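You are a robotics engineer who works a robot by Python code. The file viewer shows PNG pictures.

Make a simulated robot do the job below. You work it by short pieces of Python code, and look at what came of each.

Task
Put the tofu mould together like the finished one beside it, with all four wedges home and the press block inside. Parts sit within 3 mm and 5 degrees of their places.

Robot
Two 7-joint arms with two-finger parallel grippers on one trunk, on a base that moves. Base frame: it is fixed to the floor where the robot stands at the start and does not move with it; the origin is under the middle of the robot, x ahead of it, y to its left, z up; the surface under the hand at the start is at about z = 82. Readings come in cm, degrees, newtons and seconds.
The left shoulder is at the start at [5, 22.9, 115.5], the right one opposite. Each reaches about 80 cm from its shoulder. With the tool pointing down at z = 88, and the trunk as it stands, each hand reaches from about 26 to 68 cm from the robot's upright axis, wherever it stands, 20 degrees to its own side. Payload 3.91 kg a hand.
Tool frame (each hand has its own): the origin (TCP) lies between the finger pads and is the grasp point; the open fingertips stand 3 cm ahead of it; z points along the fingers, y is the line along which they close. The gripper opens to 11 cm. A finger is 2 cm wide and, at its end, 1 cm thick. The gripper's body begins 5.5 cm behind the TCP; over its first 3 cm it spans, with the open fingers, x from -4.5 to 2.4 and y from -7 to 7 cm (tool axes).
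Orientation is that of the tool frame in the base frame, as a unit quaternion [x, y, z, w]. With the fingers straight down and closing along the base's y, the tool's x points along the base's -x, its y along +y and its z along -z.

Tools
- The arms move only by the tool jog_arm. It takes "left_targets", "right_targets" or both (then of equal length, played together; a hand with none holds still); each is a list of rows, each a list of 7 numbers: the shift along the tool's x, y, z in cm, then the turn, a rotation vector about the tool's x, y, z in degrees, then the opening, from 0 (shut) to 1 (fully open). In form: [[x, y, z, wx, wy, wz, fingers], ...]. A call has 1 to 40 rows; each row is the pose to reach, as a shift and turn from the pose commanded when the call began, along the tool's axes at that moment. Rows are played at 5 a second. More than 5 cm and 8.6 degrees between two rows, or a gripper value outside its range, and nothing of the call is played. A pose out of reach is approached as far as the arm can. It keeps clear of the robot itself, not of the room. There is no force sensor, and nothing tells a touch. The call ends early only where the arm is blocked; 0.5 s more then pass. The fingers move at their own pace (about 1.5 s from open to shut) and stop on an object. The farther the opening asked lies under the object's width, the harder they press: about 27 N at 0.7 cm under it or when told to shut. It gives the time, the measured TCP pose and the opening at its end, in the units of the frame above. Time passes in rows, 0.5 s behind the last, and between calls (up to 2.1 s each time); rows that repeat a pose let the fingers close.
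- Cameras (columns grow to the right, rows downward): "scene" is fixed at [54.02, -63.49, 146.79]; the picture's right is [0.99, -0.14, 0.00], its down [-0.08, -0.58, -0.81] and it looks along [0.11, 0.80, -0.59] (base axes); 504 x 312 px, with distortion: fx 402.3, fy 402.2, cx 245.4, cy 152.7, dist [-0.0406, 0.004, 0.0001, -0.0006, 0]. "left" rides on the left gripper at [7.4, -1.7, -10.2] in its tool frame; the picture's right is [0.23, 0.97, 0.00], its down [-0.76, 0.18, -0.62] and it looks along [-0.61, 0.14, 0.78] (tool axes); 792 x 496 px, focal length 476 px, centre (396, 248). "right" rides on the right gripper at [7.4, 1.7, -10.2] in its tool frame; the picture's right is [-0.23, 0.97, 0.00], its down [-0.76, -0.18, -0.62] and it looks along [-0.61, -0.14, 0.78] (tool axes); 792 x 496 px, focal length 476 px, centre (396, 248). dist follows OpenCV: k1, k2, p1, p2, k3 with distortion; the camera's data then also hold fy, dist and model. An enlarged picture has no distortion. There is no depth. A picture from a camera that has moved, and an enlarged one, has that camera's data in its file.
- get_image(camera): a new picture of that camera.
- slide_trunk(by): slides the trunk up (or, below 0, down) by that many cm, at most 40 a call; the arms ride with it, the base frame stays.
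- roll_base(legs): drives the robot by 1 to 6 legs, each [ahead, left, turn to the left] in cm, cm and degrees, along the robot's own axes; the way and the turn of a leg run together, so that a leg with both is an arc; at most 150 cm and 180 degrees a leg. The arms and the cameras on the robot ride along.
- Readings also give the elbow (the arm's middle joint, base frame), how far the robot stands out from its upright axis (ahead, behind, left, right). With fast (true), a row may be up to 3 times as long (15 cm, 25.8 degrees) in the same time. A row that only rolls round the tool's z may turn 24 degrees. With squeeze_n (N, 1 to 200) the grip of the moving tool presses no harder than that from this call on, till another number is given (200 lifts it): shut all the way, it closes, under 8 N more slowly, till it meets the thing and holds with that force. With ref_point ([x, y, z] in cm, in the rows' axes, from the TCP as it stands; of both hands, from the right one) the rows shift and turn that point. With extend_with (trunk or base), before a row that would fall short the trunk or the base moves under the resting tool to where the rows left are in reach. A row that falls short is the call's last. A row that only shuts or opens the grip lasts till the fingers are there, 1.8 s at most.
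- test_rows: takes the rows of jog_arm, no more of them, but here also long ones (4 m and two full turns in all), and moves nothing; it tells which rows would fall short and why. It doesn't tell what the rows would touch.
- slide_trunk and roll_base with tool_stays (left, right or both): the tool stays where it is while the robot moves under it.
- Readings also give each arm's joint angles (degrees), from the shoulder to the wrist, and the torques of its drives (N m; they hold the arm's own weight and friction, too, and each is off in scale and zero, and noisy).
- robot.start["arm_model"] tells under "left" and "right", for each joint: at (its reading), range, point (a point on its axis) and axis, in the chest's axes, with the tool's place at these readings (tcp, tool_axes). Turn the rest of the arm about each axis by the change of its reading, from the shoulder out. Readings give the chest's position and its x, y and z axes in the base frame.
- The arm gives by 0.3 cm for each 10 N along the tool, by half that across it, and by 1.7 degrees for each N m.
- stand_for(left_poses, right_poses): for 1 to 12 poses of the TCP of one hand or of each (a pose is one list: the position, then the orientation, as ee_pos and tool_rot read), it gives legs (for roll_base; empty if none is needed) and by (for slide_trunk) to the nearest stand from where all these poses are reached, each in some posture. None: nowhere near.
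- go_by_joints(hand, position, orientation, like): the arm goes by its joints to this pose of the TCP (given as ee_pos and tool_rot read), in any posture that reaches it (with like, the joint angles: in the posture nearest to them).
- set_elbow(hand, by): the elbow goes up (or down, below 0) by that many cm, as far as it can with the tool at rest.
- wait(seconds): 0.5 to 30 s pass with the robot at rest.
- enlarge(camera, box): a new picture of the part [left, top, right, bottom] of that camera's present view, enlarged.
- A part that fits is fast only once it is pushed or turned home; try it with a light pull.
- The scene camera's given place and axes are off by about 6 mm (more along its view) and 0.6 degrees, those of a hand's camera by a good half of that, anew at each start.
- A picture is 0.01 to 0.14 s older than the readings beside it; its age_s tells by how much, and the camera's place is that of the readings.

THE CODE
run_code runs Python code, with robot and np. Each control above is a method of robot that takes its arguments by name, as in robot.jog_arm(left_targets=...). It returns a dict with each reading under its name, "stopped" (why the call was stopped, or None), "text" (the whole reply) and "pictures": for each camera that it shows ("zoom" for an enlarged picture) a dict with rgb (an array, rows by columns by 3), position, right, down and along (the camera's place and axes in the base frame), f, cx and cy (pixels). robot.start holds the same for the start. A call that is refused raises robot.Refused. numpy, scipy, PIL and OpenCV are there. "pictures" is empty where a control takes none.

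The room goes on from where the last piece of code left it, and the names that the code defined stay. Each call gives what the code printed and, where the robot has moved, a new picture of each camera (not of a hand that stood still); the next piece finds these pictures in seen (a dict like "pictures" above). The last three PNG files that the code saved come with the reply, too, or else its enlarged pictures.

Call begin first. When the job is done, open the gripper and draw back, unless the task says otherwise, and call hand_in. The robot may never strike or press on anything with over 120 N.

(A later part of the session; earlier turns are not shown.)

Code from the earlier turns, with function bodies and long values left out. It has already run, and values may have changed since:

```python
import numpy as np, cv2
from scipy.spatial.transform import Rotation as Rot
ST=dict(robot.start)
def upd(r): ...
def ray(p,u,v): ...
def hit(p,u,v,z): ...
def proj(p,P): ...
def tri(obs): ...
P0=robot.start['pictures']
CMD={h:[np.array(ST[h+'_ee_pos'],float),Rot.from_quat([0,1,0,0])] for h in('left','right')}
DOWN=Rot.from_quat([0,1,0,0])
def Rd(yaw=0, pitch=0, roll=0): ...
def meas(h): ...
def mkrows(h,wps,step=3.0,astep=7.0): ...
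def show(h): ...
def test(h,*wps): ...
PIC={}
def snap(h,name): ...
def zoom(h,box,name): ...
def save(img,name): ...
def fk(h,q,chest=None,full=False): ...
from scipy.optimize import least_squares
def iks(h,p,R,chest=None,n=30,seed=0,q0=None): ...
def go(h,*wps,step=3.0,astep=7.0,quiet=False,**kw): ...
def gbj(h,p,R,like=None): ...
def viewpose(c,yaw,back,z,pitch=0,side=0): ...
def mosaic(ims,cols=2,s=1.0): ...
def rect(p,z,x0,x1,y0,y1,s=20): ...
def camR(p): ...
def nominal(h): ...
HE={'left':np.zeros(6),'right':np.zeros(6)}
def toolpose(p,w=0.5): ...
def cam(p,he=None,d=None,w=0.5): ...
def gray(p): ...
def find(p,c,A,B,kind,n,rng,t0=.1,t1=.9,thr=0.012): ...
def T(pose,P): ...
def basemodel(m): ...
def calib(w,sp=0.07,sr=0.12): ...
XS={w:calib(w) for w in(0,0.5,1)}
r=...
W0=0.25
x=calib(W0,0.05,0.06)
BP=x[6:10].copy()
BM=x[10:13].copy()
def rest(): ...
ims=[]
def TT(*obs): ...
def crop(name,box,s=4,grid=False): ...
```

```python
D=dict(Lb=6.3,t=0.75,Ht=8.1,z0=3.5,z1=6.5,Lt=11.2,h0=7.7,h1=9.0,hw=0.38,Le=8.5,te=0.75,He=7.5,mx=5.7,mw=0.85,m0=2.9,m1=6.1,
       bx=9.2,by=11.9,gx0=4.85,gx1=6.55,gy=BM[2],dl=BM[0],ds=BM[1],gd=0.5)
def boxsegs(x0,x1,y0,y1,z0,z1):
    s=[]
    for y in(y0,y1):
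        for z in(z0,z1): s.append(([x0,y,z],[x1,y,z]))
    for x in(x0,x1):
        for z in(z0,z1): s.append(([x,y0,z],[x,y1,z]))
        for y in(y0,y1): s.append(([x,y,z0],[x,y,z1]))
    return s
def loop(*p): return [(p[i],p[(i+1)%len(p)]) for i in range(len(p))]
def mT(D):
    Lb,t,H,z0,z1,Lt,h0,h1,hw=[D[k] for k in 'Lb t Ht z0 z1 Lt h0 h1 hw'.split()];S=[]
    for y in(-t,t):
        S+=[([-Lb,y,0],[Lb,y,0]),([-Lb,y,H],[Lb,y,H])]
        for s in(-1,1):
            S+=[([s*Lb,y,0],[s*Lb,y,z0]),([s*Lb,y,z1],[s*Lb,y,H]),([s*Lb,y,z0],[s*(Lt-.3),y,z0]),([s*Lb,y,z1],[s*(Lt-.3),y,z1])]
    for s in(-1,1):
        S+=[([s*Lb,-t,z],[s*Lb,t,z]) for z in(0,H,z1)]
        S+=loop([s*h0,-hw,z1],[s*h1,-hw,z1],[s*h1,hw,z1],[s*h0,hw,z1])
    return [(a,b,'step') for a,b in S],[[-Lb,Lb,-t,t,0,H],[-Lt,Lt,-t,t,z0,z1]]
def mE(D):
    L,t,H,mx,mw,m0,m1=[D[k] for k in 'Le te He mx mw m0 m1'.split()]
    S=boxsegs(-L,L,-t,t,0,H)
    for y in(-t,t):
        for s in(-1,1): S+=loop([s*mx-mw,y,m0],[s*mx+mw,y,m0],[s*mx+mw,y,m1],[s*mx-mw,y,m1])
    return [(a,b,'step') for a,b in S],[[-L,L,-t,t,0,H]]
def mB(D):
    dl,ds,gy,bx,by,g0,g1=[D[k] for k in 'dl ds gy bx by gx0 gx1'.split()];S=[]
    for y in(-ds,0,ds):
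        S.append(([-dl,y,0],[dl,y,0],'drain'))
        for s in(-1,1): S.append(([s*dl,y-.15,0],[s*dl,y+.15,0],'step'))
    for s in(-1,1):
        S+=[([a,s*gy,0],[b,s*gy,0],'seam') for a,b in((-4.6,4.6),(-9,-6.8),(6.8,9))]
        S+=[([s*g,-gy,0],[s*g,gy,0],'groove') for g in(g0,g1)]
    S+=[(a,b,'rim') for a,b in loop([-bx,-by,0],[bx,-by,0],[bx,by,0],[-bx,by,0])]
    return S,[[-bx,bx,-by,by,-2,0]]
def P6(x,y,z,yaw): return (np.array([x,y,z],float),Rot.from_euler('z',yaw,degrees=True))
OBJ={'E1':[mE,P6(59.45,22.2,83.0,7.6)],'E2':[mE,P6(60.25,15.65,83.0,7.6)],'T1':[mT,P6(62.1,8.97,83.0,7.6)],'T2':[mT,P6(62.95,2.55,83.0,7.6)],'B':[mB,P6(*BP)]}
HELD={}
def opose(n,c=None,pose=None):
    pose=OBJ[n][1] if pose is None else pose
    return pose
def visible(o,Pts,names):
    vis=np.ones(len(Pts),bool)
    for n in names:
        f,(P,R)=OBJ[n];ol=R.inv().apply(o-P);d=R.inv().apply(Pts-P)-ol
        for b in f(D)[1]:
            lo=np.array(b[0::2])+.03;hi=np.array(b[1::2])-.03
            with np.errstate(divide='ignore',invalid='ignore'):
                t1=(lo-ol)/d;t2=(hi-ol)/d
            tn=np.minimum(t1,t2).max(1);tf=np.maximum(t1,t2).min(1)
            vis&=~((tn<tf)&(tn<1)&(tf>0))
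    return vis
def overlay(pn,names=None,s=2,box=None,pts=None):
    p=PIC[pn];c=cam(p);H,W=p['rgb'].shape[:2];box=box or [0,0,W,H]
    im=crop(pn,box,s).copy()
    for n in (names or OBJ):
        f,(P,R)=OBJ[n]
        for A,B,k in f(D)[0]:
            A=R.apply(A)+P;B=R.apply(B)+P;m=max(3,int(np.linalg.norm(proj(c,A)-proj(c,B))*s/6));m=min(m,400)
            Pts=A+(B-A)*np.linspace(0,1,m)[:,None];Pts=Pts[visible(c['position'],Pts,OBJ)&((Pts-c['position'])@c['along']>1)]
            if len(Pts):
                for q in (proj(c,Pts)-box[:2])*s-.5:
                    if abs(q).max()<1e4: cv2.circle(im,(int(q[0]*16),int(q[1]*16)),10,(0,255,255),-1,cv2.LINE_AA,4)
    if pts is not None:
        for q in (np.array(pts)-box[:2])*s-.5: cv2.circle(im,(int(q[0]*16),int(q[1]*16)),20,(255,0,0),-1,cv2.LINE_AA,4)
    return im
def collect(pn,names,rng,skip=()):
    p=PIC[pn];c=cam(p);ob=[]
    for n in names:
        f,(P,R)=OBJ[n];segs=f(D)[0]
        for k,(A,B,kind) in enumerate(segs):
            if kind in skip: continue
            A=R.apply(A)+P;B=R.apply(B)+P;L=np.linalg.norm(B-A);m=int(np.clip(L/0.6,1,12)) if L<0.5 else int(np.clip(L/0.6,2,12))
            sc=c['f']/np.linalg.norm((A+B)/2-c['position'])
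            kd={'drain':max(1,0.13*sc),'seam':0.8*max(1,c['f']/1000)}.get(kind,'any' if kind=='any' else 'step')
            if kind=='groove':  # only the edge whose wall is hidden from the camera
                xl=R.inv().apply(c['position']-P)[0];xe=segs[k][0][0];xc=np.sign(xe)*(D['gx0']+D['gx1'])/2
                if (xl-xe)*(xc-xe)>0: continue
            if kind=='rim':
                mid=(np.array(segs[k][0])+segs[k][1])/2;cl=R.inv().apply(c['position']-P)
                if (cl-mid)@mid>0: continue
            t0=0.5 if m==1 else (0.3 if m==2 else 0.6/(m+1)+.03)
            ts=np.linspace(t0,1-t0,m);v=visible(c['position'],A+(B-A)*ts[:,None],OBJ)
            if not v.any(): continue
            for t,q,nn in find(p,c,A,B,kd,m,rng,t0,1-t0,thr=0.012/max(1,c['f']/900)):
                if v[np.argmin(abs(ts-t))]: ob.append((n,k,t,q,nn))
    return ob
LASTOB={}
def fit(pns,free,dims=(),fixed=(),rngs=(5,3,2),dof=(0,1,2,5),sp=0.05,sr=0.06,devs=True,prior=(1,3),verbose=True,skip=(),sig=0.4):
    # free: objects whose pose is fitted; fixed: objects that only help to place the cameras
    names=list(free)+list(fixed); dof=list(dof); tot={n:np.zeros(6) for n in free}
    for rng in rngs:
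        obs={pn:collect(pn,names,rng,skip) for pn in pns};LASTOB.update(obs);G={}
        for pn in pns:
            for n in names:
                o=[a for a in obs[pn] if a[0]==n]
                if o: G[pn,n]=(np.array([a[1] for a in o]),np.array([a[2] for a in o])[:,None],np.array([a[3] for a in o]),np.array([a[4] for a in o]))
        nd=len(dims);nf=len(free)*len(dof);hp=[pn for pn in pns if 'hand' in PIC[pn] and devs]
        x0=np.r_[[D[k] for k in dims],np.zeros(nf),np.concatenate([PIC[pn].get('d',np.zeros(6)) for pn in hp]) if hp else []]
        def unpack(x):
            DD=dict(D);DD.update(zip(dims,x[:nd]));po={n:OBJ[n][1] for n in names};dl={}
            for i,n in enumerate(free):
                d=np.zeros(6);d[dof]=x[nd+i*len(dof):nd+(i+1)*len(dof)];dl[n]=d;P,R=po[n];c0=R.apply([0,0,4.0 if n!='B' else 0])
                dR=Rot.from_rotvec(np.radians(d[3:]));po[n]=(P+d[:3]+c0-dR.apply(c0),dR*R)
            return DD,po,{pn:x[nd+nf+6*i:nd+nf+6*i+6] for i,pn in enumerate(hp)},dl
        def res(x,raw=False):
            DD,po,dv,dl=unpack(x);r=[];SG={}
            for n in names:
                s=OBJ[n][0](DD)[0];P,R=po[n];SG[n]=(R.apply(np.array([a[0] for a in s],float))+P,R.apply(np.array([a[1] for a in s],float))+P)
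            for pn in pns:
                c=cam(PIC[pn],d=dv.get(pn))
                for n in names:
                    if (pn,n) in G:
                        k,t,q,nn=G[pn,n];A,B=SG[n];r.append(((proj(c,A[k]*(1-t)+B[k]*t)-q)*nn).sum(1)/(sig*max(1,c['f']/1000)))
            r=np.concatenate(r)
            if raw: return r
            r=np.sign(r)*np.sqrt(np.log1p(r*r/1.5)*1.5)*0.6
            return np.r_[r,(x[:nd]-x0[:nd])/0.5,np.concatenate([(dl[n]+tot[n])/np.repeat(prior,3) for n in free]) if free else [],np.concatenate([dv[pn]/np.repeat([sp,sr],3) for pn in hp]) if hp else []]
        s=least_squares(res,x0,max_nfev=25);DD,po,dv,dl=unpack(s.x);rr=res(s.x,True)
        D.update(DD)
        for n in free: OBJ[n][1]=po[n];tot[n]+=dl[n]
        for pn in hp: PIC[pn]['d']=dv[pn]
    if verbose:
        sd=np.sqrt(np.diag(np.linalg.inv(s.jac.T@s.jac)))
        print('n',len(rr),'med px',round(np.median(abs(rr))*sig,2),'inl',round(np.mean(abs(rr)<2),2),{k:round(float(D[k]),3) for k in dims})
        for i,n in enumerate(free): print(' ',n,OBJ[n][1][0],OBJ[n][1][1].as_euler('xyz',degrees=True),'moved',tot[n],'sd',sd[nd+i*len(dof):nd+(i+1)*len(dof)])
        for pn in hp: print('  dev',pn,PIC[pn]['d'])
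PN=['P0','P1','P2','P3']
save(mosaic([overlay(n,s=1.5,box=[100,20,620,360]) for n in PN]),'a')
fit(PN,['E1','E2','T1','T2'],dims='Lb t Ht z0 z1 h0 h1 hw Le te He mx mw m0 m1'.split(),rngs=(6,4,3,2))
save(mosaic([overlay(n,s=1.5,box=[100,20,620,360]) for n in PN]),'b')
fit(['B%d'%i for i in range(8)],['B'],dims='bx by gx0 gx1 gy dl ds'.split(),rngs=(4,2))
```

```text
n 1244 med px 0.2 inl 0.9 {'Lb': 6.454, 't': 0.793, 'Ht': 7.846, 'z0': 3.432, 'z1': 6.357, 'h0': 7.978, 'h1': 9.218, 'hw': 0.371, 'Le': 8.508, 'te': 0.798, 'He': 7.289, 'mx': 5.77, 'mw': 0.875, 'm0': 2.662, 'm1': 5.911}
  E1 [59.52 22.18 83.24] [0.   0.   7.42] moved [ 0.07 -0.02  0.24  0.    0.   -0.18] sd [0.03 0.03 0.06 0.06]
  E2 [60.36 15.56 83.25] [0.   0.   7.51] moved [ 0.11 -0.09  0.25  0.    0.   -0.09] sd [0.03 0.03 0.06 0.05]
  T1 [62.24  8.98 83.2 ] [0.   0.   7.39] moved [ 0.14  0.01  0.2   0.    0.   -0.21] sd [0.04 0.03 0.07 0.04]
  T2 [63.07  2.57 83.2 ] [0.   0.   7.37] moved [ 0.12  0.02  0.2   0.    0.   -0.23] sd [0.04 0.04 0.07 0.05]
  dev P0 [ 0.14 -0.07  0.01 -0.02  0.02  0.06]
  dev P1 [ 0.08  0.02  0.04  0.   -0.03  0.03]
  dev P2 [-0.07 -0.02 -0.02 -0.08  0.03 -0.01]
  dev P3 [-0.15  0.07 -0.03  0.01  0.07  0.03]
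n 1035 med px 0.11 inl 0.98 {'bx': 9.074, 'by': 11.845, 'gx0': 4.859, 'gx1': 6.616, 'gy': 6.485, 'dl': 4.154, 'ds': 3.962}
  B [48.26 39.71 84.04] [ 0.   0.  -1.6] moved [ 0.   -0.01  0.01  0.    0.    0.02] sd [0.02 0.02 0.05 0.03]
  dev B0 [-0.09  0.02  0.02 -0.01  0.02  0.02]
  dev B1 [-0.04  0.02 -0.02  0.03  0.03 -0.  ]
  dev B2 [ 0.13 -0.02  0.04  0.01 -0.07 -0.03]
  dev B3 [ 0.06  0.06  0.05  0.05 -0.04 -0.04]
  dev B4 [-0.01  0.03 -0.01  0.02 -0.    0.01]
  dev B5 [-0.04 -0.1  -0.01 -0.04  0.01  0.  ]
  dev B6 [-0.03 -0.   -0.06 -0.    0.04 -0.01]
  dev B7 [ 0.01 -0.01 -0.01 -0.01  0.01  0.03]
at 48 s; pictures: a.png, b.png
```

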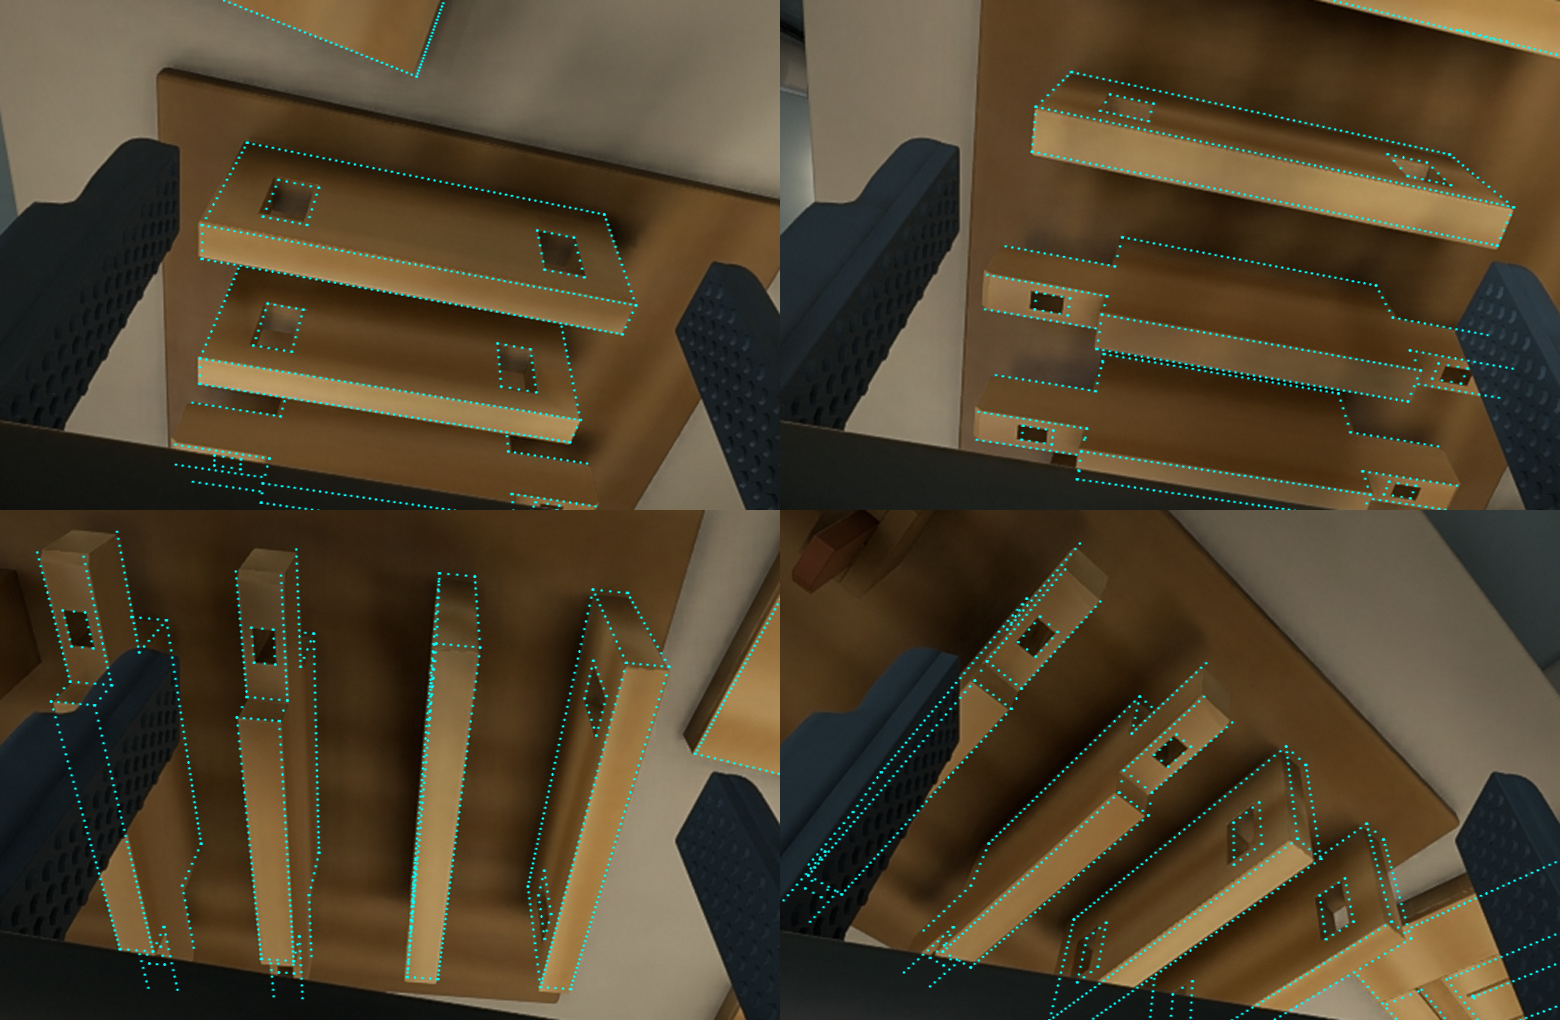

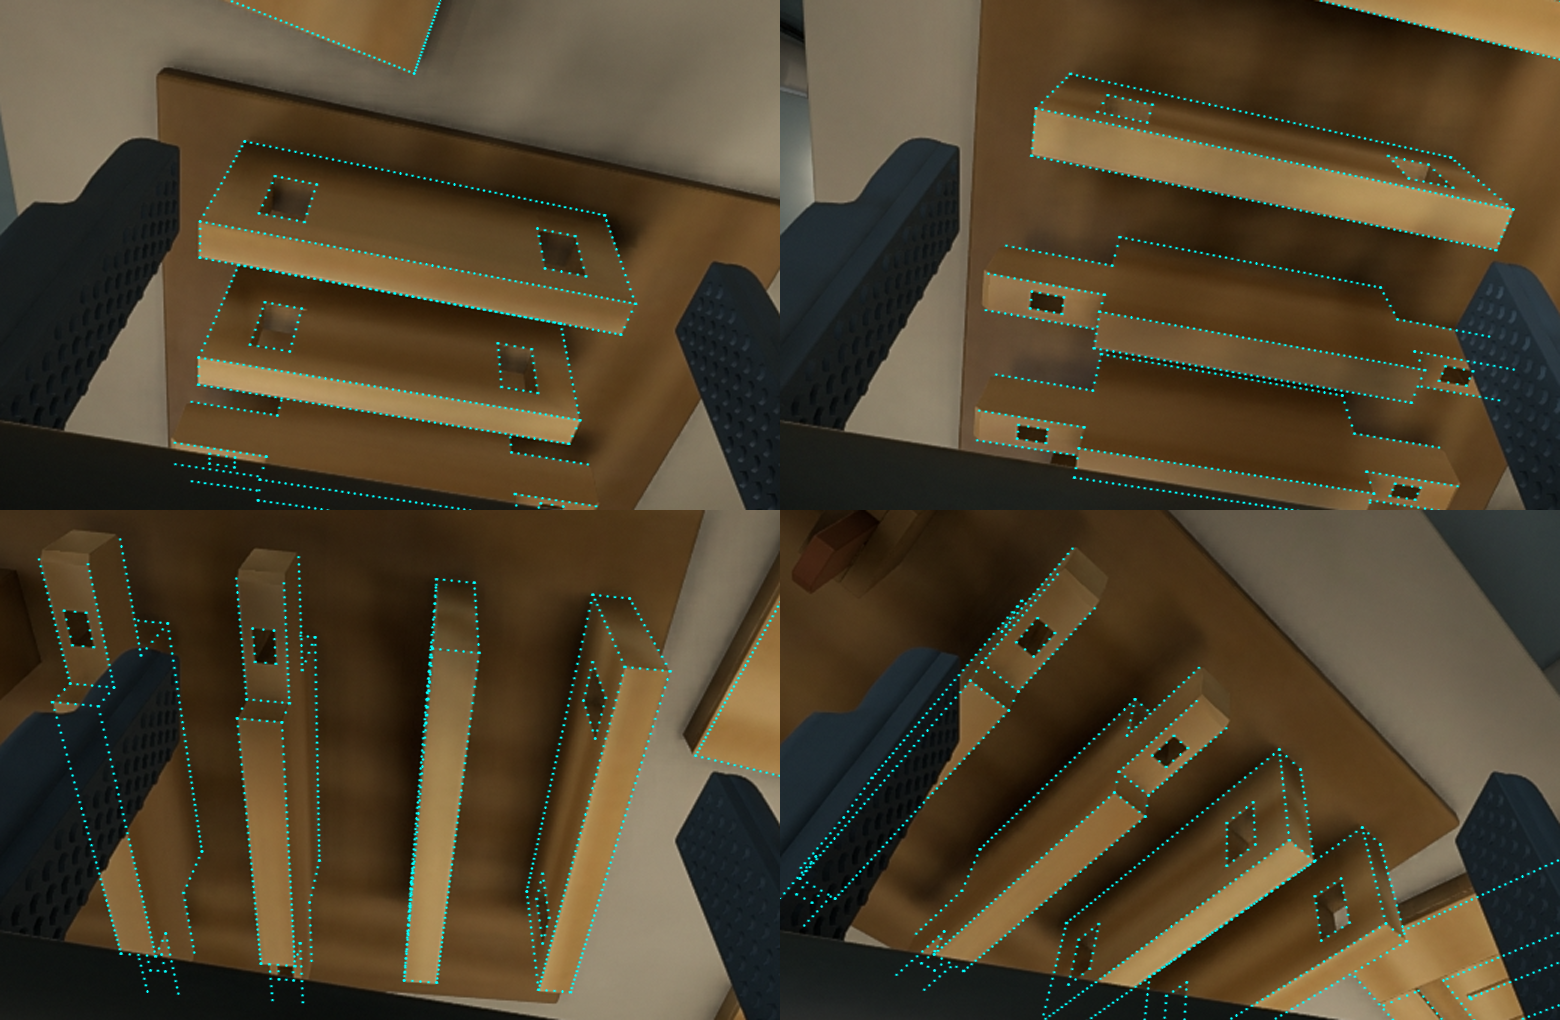

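```python
def grip(h,o,n=2,**kw):
    return go(h,*[(None,None,o)]*n,check=False,**kw)
def otool(n,loc): 
    P,R=OBJ[n][1]; return P+R.apply(loc)
def oyaw(n): return OBJ[n][1][1].as_euler('xyz',degrees=True)[2]
pT=otool('T2',[0,0,0]); print(pT)
test('left',([*pT[:2],98],Rd(7.4)),([*pT[:2],89.5],Rd(7.4)))
go('left',([58,7,102],Rd(7.4),0.0)); grip('left',0.0); rest()
snap('left','F0'); zoom('left',[300,90,500,290],'F0z')
def tool_pts(pn,Pts):
    c=cam(PIC[pn]); return proj(c,c['R'].apply(Pts)+c['P'])
pts=np.array([[1,0,3],[-1,0,3],[1,1,3],[1,-1,3],[1,0,2],[1,0,1],[1,0,0],[1,0,-1],[1,0,-2]],float)
save(overlay('F0z',['B'],s=2,pts=tool_pts('F0z',pts)),'a')
```

```text
[63.07  2.57 83.2 ]
left hand would fall short: row 2, 3 (row 2: the arm is stretched; short by 0.4 cm and 1.0 degrees; no clear posture reaches the last pose from here; it does with the base 10.0 cm ahead and 0.0 to the left; it does with the tool turned by [4.0, -30.0, 0.0] degrees about the base axes; with extend_with the robot looks for a place from which the rows are in reach)
left t 49.1 pos [ 57.92   6.97 101.95] err [-0.08 -0.03 -0.05] rot err [ 0.    0.   -0.18] open 0.04 elb [35.6, 26.95, 119.13] J [97.6, 11.3, -93.1, 56.8, 97.2, -92.6, 52.7] chest 115.27
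left t 49.6 pos [ 57.95   6.99 101.95] err [-0.05 -0.01 -0.05] rot err [-0.1  -0.24 -0.06] open 0.0 elb [35.6, 26.95, 119.13] J [97.6, 11.3, -93.1, 56.9, 97.1, -92.6, 52.8] chest 115.27
at 50 s; pictures: scene, left, a.png
```

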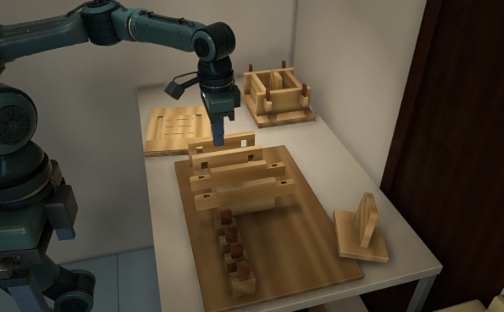

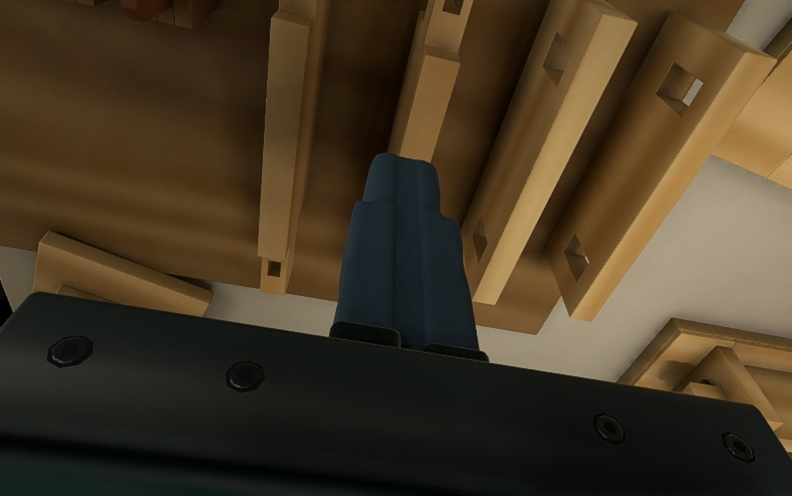

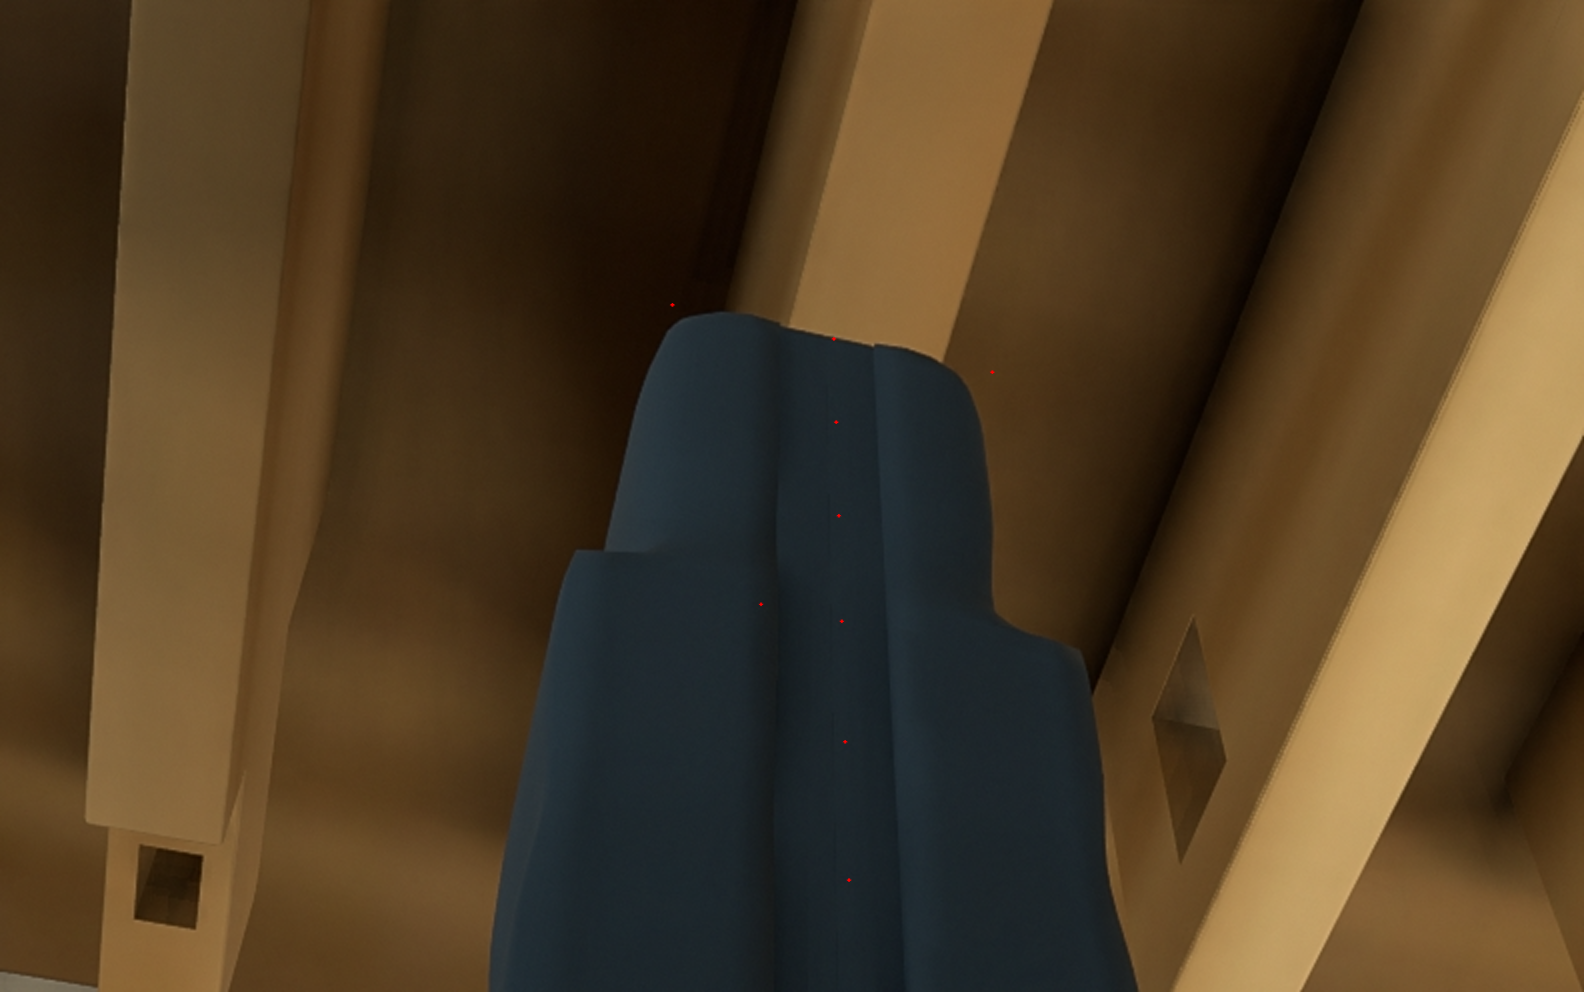

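```python
S=PIC['S0']
print('wheel',[hit(S,93,290,z) for z in(0,8,15)])
print('wheel',TT(('P0',55,185),('P1',40,180)), hit(PIC['P0'],87,150,10),hit(PIC['B7'],165,95,5),hit(PIC['B7'],127,150,15))
print('counter',hit(seen['right'] if 'right' in seen else P0['right'],0,0,0))
pr=snap('right','Rc')
print('counter corner',tri([(pr,393,120),(P0['right'],110,17)]))
print('shelf',hit(pr,470,10,45),hit(pr,470,10,20),hit(pr,470,10,60))
for n,pp in dict(T2=[63.07,2.57,89.5],W=[57,-17,92],blk=[85,-8,90]).items():
    print(n,robot.stand_for(left_poses=[[*pp,*Rd(7.4).as_quat()],[42.5,39.8,90,*Rd(88).as_quat()]])['text'])
zoom('scene',[0,150,260,312],'Sx');
```

```text
wheel [array([ 3.73, 47.27,  0.  ]), array([ 6.47, 41.23,  8.  ]), array([ 8.87, 35.95, 15.  ])]
wheel [ 17.26 -18.36  48.82   0.15] [  3.43 -37.41  10.  ] [11.3  15.59  5.  ] [ 9.43  4.72 15.  ]
counter [  30.55 -121.48    0.  ]
counter corner (array([ 46.01, -32.74,  78.32]), array([0.02, 0.02]))
shelf [ 46.27 -21.53  45.  ] [ 52.21 -19.25  20.  ] [ 42.7  -22.89  60.  ]
T2 legs: [[7.5, 0.0, 0.0], [0.0, 0.0, -15.0]]
by: 0.0
W legs: [[7.5, -7.5, 0.0], [0.0, 0.0, -15.0]]
by: 0.0
blk legs: [[7.5, -7.5, 0.0], [0.0, 0.0, -60.0]]
by: 0.0
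at 50 s; pictures: scene, 112_zoom.png
```

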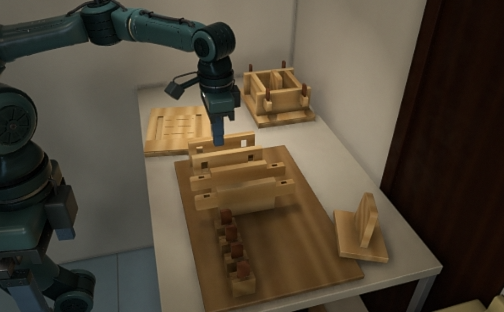

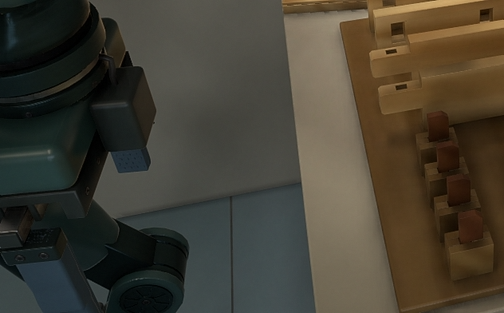

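```python
def sync(h):
    p=snap(h,'tmp'); pm,Rm=toolpose(p,0); pe,Re=meas(h)
    CMD[h]=[0.7*pm+0.3*pe,Rm]
def roll(legs,**kw):
    r=upd(robot.roll_base(legs=legs,**kw)); print(r['stopped'],ST['robot x, y, heading'],ST['stands out'])
    if r['stopped']: print(r['text'])
    rest();sync('left');sync('right');show('left');show('right')
roll([[10,0,0]])
pT=otool('T2',[0,0,0])
go('left',([55,4,101],Rd(7.4),1.0)); rest(); snap('left','P4')
go('left',([*pT[:2],98],Rd(7.4),0.42)); rest(); snap('left','P5')
old={n:OBJ[n][1] for n in OBJ}
fit(['P4','P5'],['E1','E2','T1','T2'],rngs=(6,3,2))
save(mosaic([overlay(n,s=1) for n in ['P4','P5']]),'a')
```

```text
None [9.99, 0.16, 0.1] [62.8, 29.5, 33.5, 57.7]
left t 52.1 pos [ 67.79   7.21 101.96] err [-0.07  0.14  0.02] rot err [0.01 0.11 0.1 ] open 0.0 elb [45.52, 27.09, 119.42] J [97.6, 11.3, -93.1, 56.9, 97.1, -92.6, 52.9] chest 115.29
right t 52.1 pos [ 45.9  -30.15 109.97] err [-0.1  -0.12 -0.03] rot err [-0.12  0.03 -0.04] open 10.99 elb [26.59, -51.35, 119.94] J [110.8, 70.0, -86.5, 118.7, -72.2, 106.5, -128.5] chest 115.29
left t 53.5 pos [ 55.15   4.08 100.97] err [ 0.15  0.08 -0.03] rot err [ 0.24 -0.1   0.05] open 10.39 elb [44.39, 32.06, 119.64] J [98.9, 20.8, -92.2, 93.7, 98.3, -90.6, 80.2] chest 115.12
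left t 55.1 pos [63.09  2.5  98.01] err [ 0.02 -0.07  0.01] rot err [0.11 0.12 0.05] open 4.65 elb [45.61, 26.77, 117.99] J [93.8, 11.0, -93.6, 69.6, 94.5, -88.9, 65.8] chest 115.66
n 571 med px 0.17 inl 0.94 {}
  E1 [59.72 22.13 83.23] [0.   0.   7.57] moved [ 0.2  -0.05 -0.01  0.    0.    0.15] sd [0.04 0.05 0.05 0.1 ]
  E2 [60.58 15.54 83.23] [0.   0.   7.47] moved [ 0.22 -0.02 -0.03  0.    0.   -0.05] sd [0.04 0.04 0.04 0.07]
  T1 [62.44  8.96 83.19] [0.  0.  7.4] moved [ 0.2  -0.02 -0.01  0.    0.    0.01] sd [0.04 0.04 0.05 0.06]
  T2 [63.23  2.55 83.22] [0.   0.   7.36] moved [ 0.16 -0.02  0.02  0.    0.   -0.01] sd [0.04 0.04 0.05 0.05]
  dev P4 [ 0.03  0.04 -0.08 -0.07 -0.02  0.03]
  dev P5 [-0.03 -0.04  0.08 -0.04  0.01 -0.02]
at 56 s; pictures: scene, right, left, a.png
```

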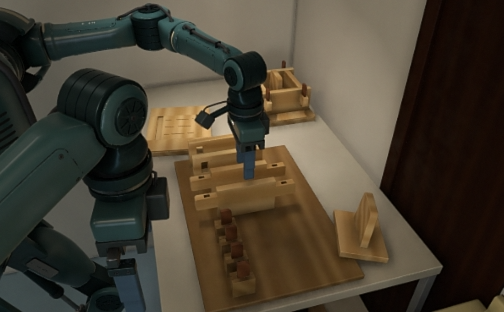

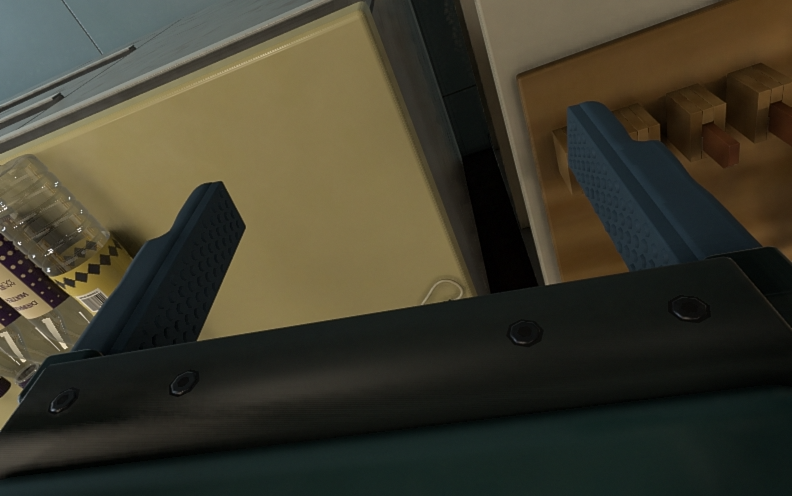

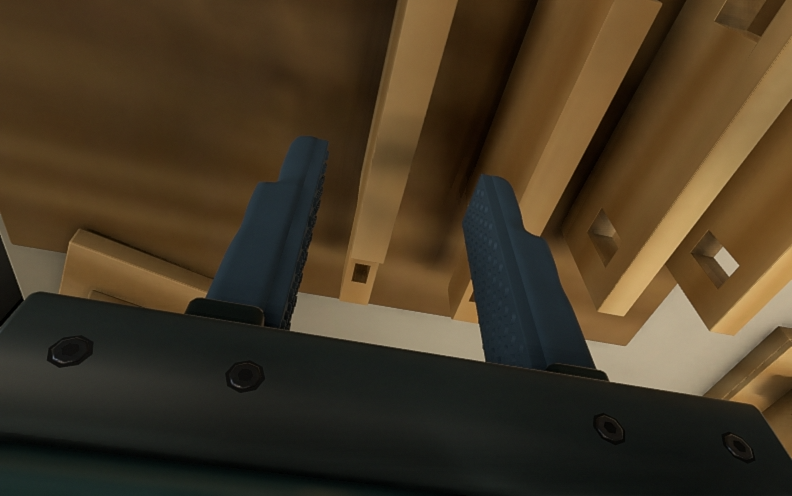

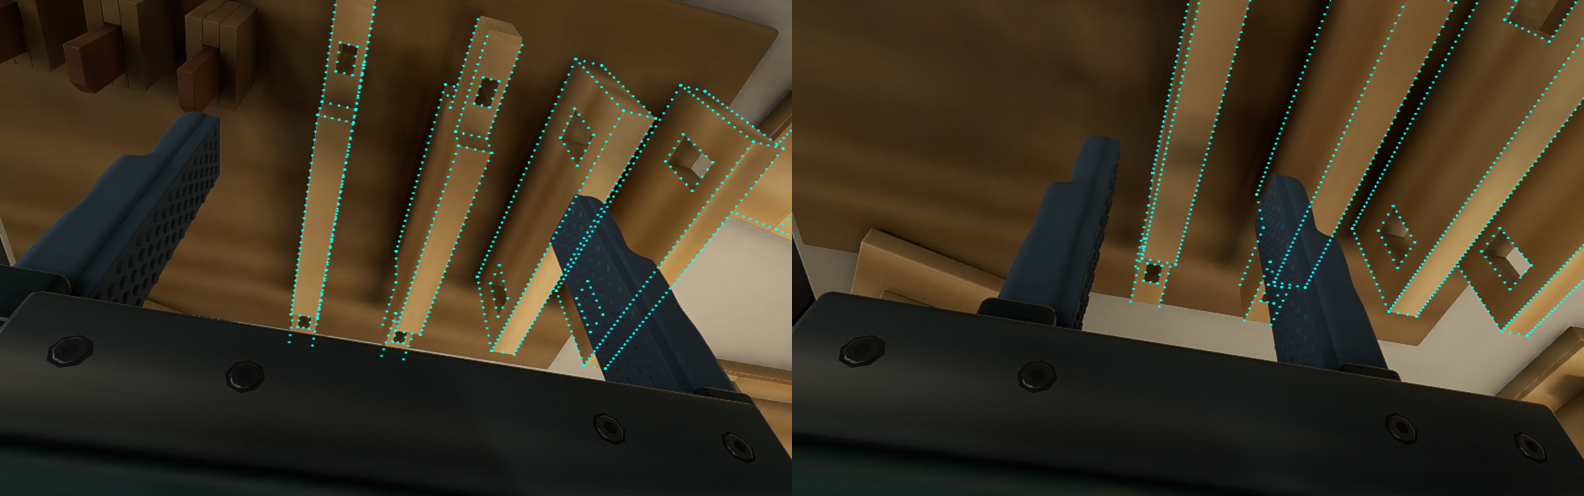

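```python
def rel(pn,n):
    c=cam(PIC[pn]);P,R=OBJ[n][1]
    return c['R'].inv().apply(P-c['P']), c['R'].inv()*R
def nudge(h,pn,Pt,Rt,**kw):
    # move so that the tool, seen at its fitted pose in picture pn, comes to (Pt,Rt)
    c=cam(PIC[pn]);pc,Rc=PIC[pn]['cmd']
    return (pc+np.array(Pt)-c['P'], (Rt*c['R'].inv())*Rc)
def look(h,name):
    rest(); return snap(h,name)
def graspT(n): return otool(n,[-2.4,0,D['Ht']-1.3]),Rd(oyaw(n))
Pg,Rg=graspT('T2')
go('left',(Pg+[0,0,8],Rg,0.36),(Pg+[0,0,3],Rg)); go('left',(Pg,Rg),step=1.5)
look('left','G0')
fit(['G0'],[],fixed=['T1','T2','E2','E1'],rngs=(6,3,2),sp=0.1,sr=0.08)
c=cam(PIC['G0']); print('tool - wanted',c['P']-Pg,np.degrees((c['R']*Rg.inv()).as_rotvec()))
save(overlay('G0',s=2),'a')
```

```text
left t 56.6 pos [60.67  2.46 92.81] err [-0.18  0.21  0.04] rot err [0.23 0.01 0.09] open 3.92 elb [45.4, 27.83, 115.12] J [90.0, 13.0, -96.9, 76.3, 91.5, -83.4, 70.7] chest 115.53
left t 57.4 pos [60.82  2.26 89.97] err [-0.03  0.01  0.2 ] rot err [0.23 0.01 0.09] open 3.92 elb [45.46, 27.64, 113.52] J [87.1, 12.5, -98.0, 75.3, 89.3, -81.1, 70.4] chest 115.53
n 114 med px 0.43 inl 0.73 {}
  dev G0 [-0.06  0.13  0.13 -0.07 -0.01  0.  ]
tool - wanted [-0.11  0.14  0.21] [ 0.1  -0.02 -0.01]
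at 58 s; pictures: scene, left, a.png
```

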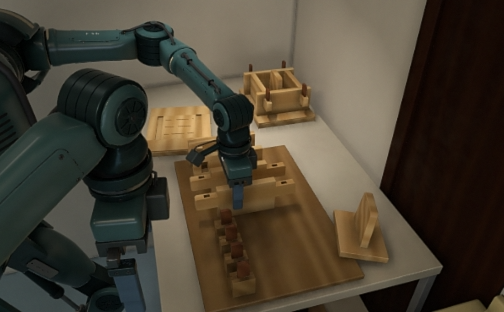

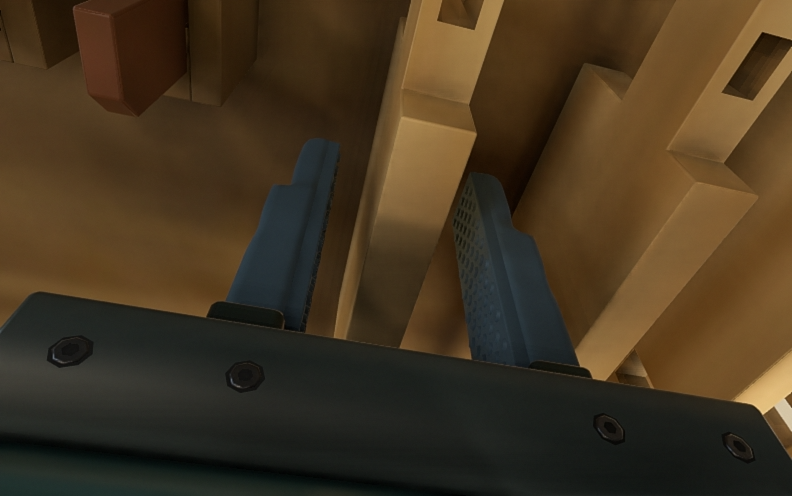

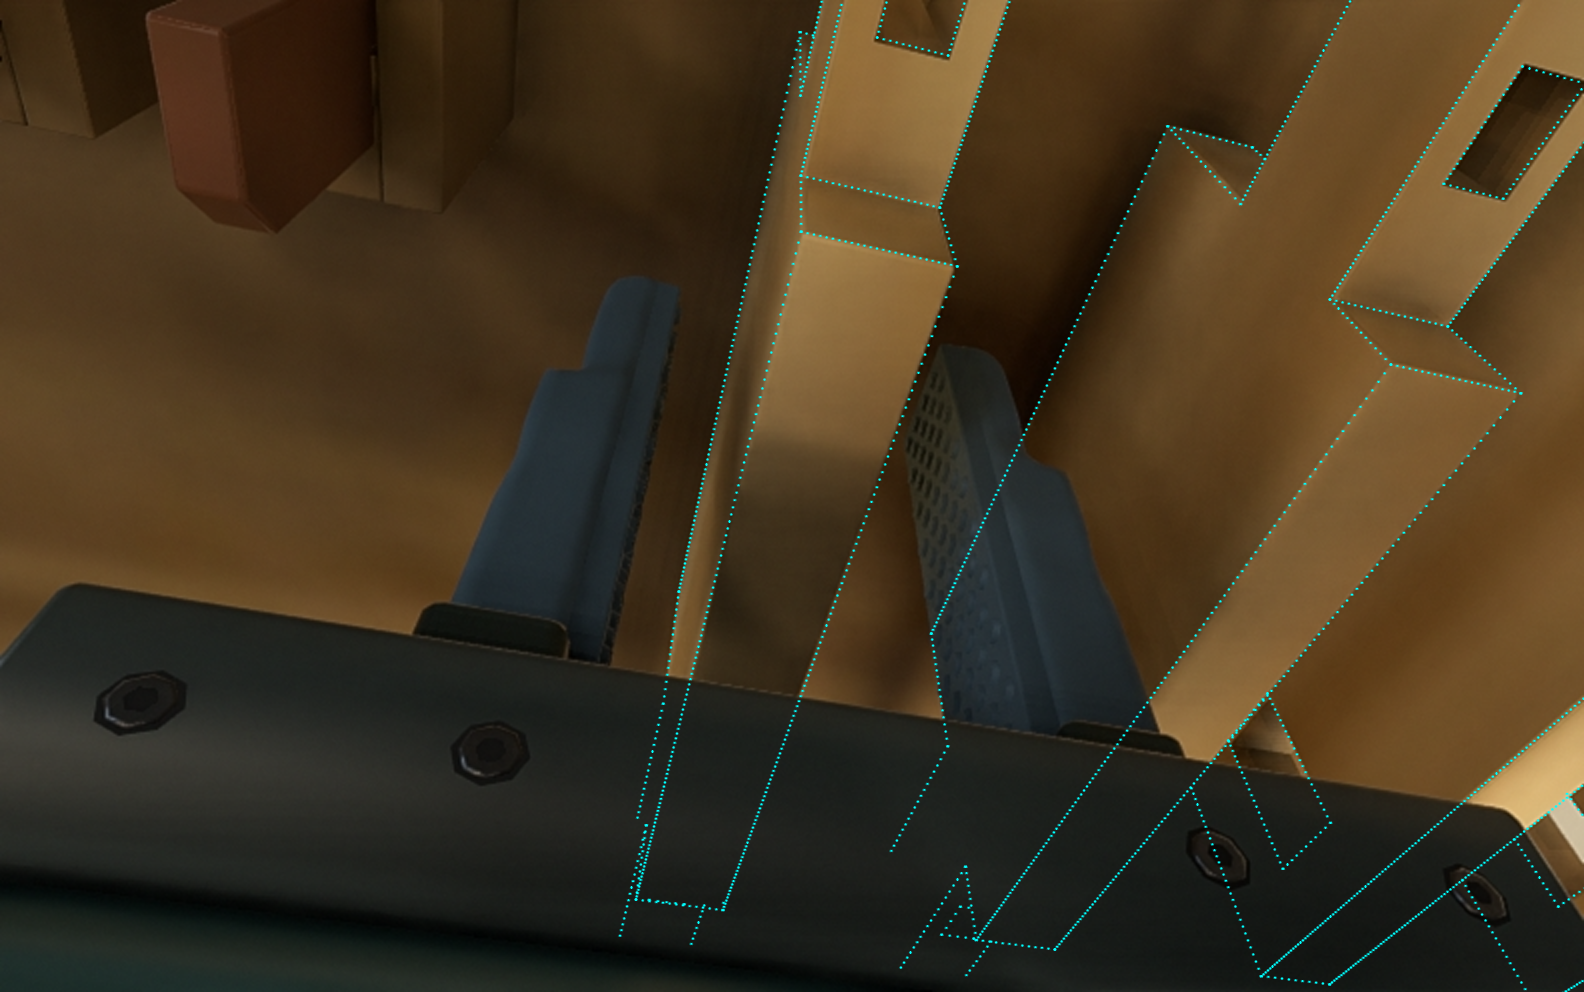

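```python
def snap(h,name):
    r=robot.get_image(camera=h); p=r['pictures'][h]
    if h!='scene': p.update(tcp=meas(h),cmd=(CMD[h][0].copy(),CMD[h][1]),hand=h,op=ST[h+'_opening'])
    PIC[name]=p; return p
def zoom(h,box,name):
    r=robot.enlarge(camera=h,box=[int(b) for b in box]); p=r['pictures']['zoom']
    if h!='scene': p.update(tcp=meas(h),cmd=(CMD[h][0].copy(),CMD[h][1]),hand=h,op=ST[h+'_opening'])
    PIC[name]=p; return p
OBJ_BOX={}
def boxhit(o,Pts,P,R,boxes,shrink):
    vis=np.ones(len(Pts),bool);ol=R.inv().apply(o-P);d=R.inv().apply(Pts-P)-ol
    for b in boxes:
        lo=np.array(b[0::2])+shrink;hi=np.array(b[1::2])-shrink
        with np.errstate(divide='ignore',invalid='ignore'):
            t1=(lo-ol)/d;t2=(hi-ol)/d
        tn=np.minimum(t1,t2).max(1);tf=np.maximum(t1,t2).min(1)
        vis&=~((tn<tf)&(tn<1)&(tf>0))
    return vis
def gripboxes(op):
    g=op/2
    return [[-4.6,2.55,-7,7,-12,-5.4],[-1.1,1.1,g,g+1.1,-5.5,3.1],[-1.1,1.1,-g-1.1,-g,-5.5,3.1],[-1.1,1.1,g,g+1.6,-5.5,0.6],[-1.1,1.1,-g-1.6,-g,-5.5,0.6],[-1.3,1.3,g,g+1.9,-5.5,-4.3],[-1.3,1.3,-g-1.9,-g,-5.5,-4.3]]
def visible(c,Pts,names=None):
    o=c['position'];vis=np.ones(len(Pts),bool)
    for n in OBJ:
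        f,(P,R)=OBJ[n]; vis&=boxhit(o,Pts,P,R,f(D)[1],0.03)
    if 'P' in c: vis&=boxhit(o,Pts,c['P'],c['R'],gripboxes(c.get('op',11)),0)
    for P,R,op in c.get('occ',[]): vis&=boxhit(o,Pts,P,R,gripboxes(op),-0.1)
    return vis
_cam=cam
def cam(p,he=None,d=None,w=0.25):
    q=_cam(p,he,d,w); q['op']=p.get('op',11); q['occ']=p.get('occ',[]); return q
def overlay(pn,names=None,s=2,box=None,pts=None):
    p=PIC[pn];c=cam(p);H,W=p['rgb'].shape[:2];box=box or [0,0,W,H]
    im=crop(pn,box,s).copy()
    for n in (names or OBJ):
        f,(P,R)=OBJ[n]
        for A,B,k in f(D)[0]:
            A=R.apply(A)+P;B=R.apply(B)+P;m=max(3,int(np.linalg.norm(proj(c,A)-proj(c,B))*s/8));m=min(m,400)
            Pts=A+(B-A)*np.linspace(0,1,m)[:,None];Pts=Pts[visible(c,Pts)&((Pts-c['position'])@c['along']>1)]
            if len(Pts):
                for q in (proj(c,Pts)-box[:2])*s-.5:
                    if abs(q).max()<1e4: cv2.circle(im,(int(q[0]*16),int(q[1]*16)),10,(0,255,255),-1,cv2.LINE_AA,4)
    if pts is not None:
        for q in (np.array(pts)-box[:2])*s-.5: cv2.circle(im,(int(q[0]*16),int(q[1]*16)),20,(255,0,0),-1,cv2.LINE_AA,4)
    return im
def collect(pn,names,rng,skip=()):
    p=PIC[pn];c=cam(p);ob=[]
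    for n in names:
        f,(P,R)=OBJ[n];segs=f(D)[0]
        for k,(A,B,kind) in enumerate(segs):
            if kind in skip: continue
            A=R.apply(A)+P;B=R.apply(B)+P;L=np.linalg.norm(B-A)
            sc=c['f']/np.linalg.norm((A+B)/2-c['position'])
            m=1 if L<0.35 else int(np.clip(L*sc/12,2,24))
            kd={'drain':max(1,0.13*sc),'seam':0.8*max(1,sc/50)}.get(kind,'any' if kind=='any' else 'step')
            if kind=='groove':
                xl=R.inv().apply(c['position']-P)[0];xe=segs[k][0][0];xc=np.sign(xe)*(D['gx0']+D['gx1'])/2
                if (xl-xe)*(xc-xe)>0: continue
            if kind=='rim':
                mid=(np.array(segs[k][0])+segs[k][1])/2;cl=R.inv().apply(c['position']-P)
                if (cl-mid)@mid>0: continue
            t0=0.5 if m==1 else (0.3 if m==2 else 0.6/(m+1)+.02)
            ts=np.linspace(t0,1-t0,m);v=visible(c,A+(B-A)*ts[:,None])
            if not v.any(): continue
            for t,q,nn in find(p,c,A,B,kd,m,rng,t0,1-t0,thr=0.012/max(1,c['f']/900)):
                if v[np.argmin(abs(ts-t))]: ob.append((n,k,t,q,nn))
    return ob
PIC['G0']['op']=3.92
fit(['G0'],[],fixed=['T1','T2'],rngs=(4,3,2),sp=0.1,sr=0.08)
print(rel('G0','T2')[0])
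go('left',nudge('left','G0',Pg,Rg)); 
grip('left',0.2,1); grip('left',0.0,3)
look('left','G1')
fit(['G1'],['T2'],fixed=['T1'],rngs=(6,3,2),sp=0.1,sr=0.08,dof=range(6),prior=(.2,.5))
p,R=rel('G1','T2');print(p,np.degrees((R*DOWN.inv()).as_rotvec()))
save(overlay('G1',s=2),'a')
```

```text
n 182 med px 0.4 inl 0.75 {}
  dev G0 [-0.06  0.13  0.15 -0.09 -0.09  0.  ]
[-2.48 -0.16  6.77]
left t 58.5 pos [60.84  2.24 89.64] err [-0.12  0.13  0.09] rot err [ 0.31 -0.09  0.09] open 3.92 elb [45.63, 27.54, 113.41] J [86.8, 12.1, -98.0, 74.6, 89.1, -80.9, 70.2] chest 115.52
left t 59.0 pos [60.84  2.28 89.64] err [-0.12  0.17  0.09] rot err [-0.26 -0.13  0.2 ] open 2.24 elb [45.61, 27.4, 113.21] J [86.7, 12.4, -97.8, 74.8, 89.2, -80.6, 70.0] chest 115.52
left t 60.0 pos [60.84  2.29 89.63] err [-0.12  0.18  0.08] rot err [-0.26 -0.13  0.2 ] open 1.57 elb [45.61, 27.4, 113.21] J [86.7, 12.4, -97.8, 74.9, 89.2, -80.6, 70.1] chest 115.52
n 159 med px 0.2 inl 0.83 {}
  T2 [63.35  2.44 83.12] [-0.28 -0.24  7.18] moved [ 0.1  -0.09 -0.1  -0.24 -0.27 -0.18] sd [0.02 0.02 0.05 0.11 0.25 0.11]
  dev G1 [ 0.01 -0.01  0.04 -0.    0.01  0.01]
[-2.47 -0.05  6.64] [ 0.03 -0.22  0.22]
at 61 s; pictures: scene, left, a.png
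```

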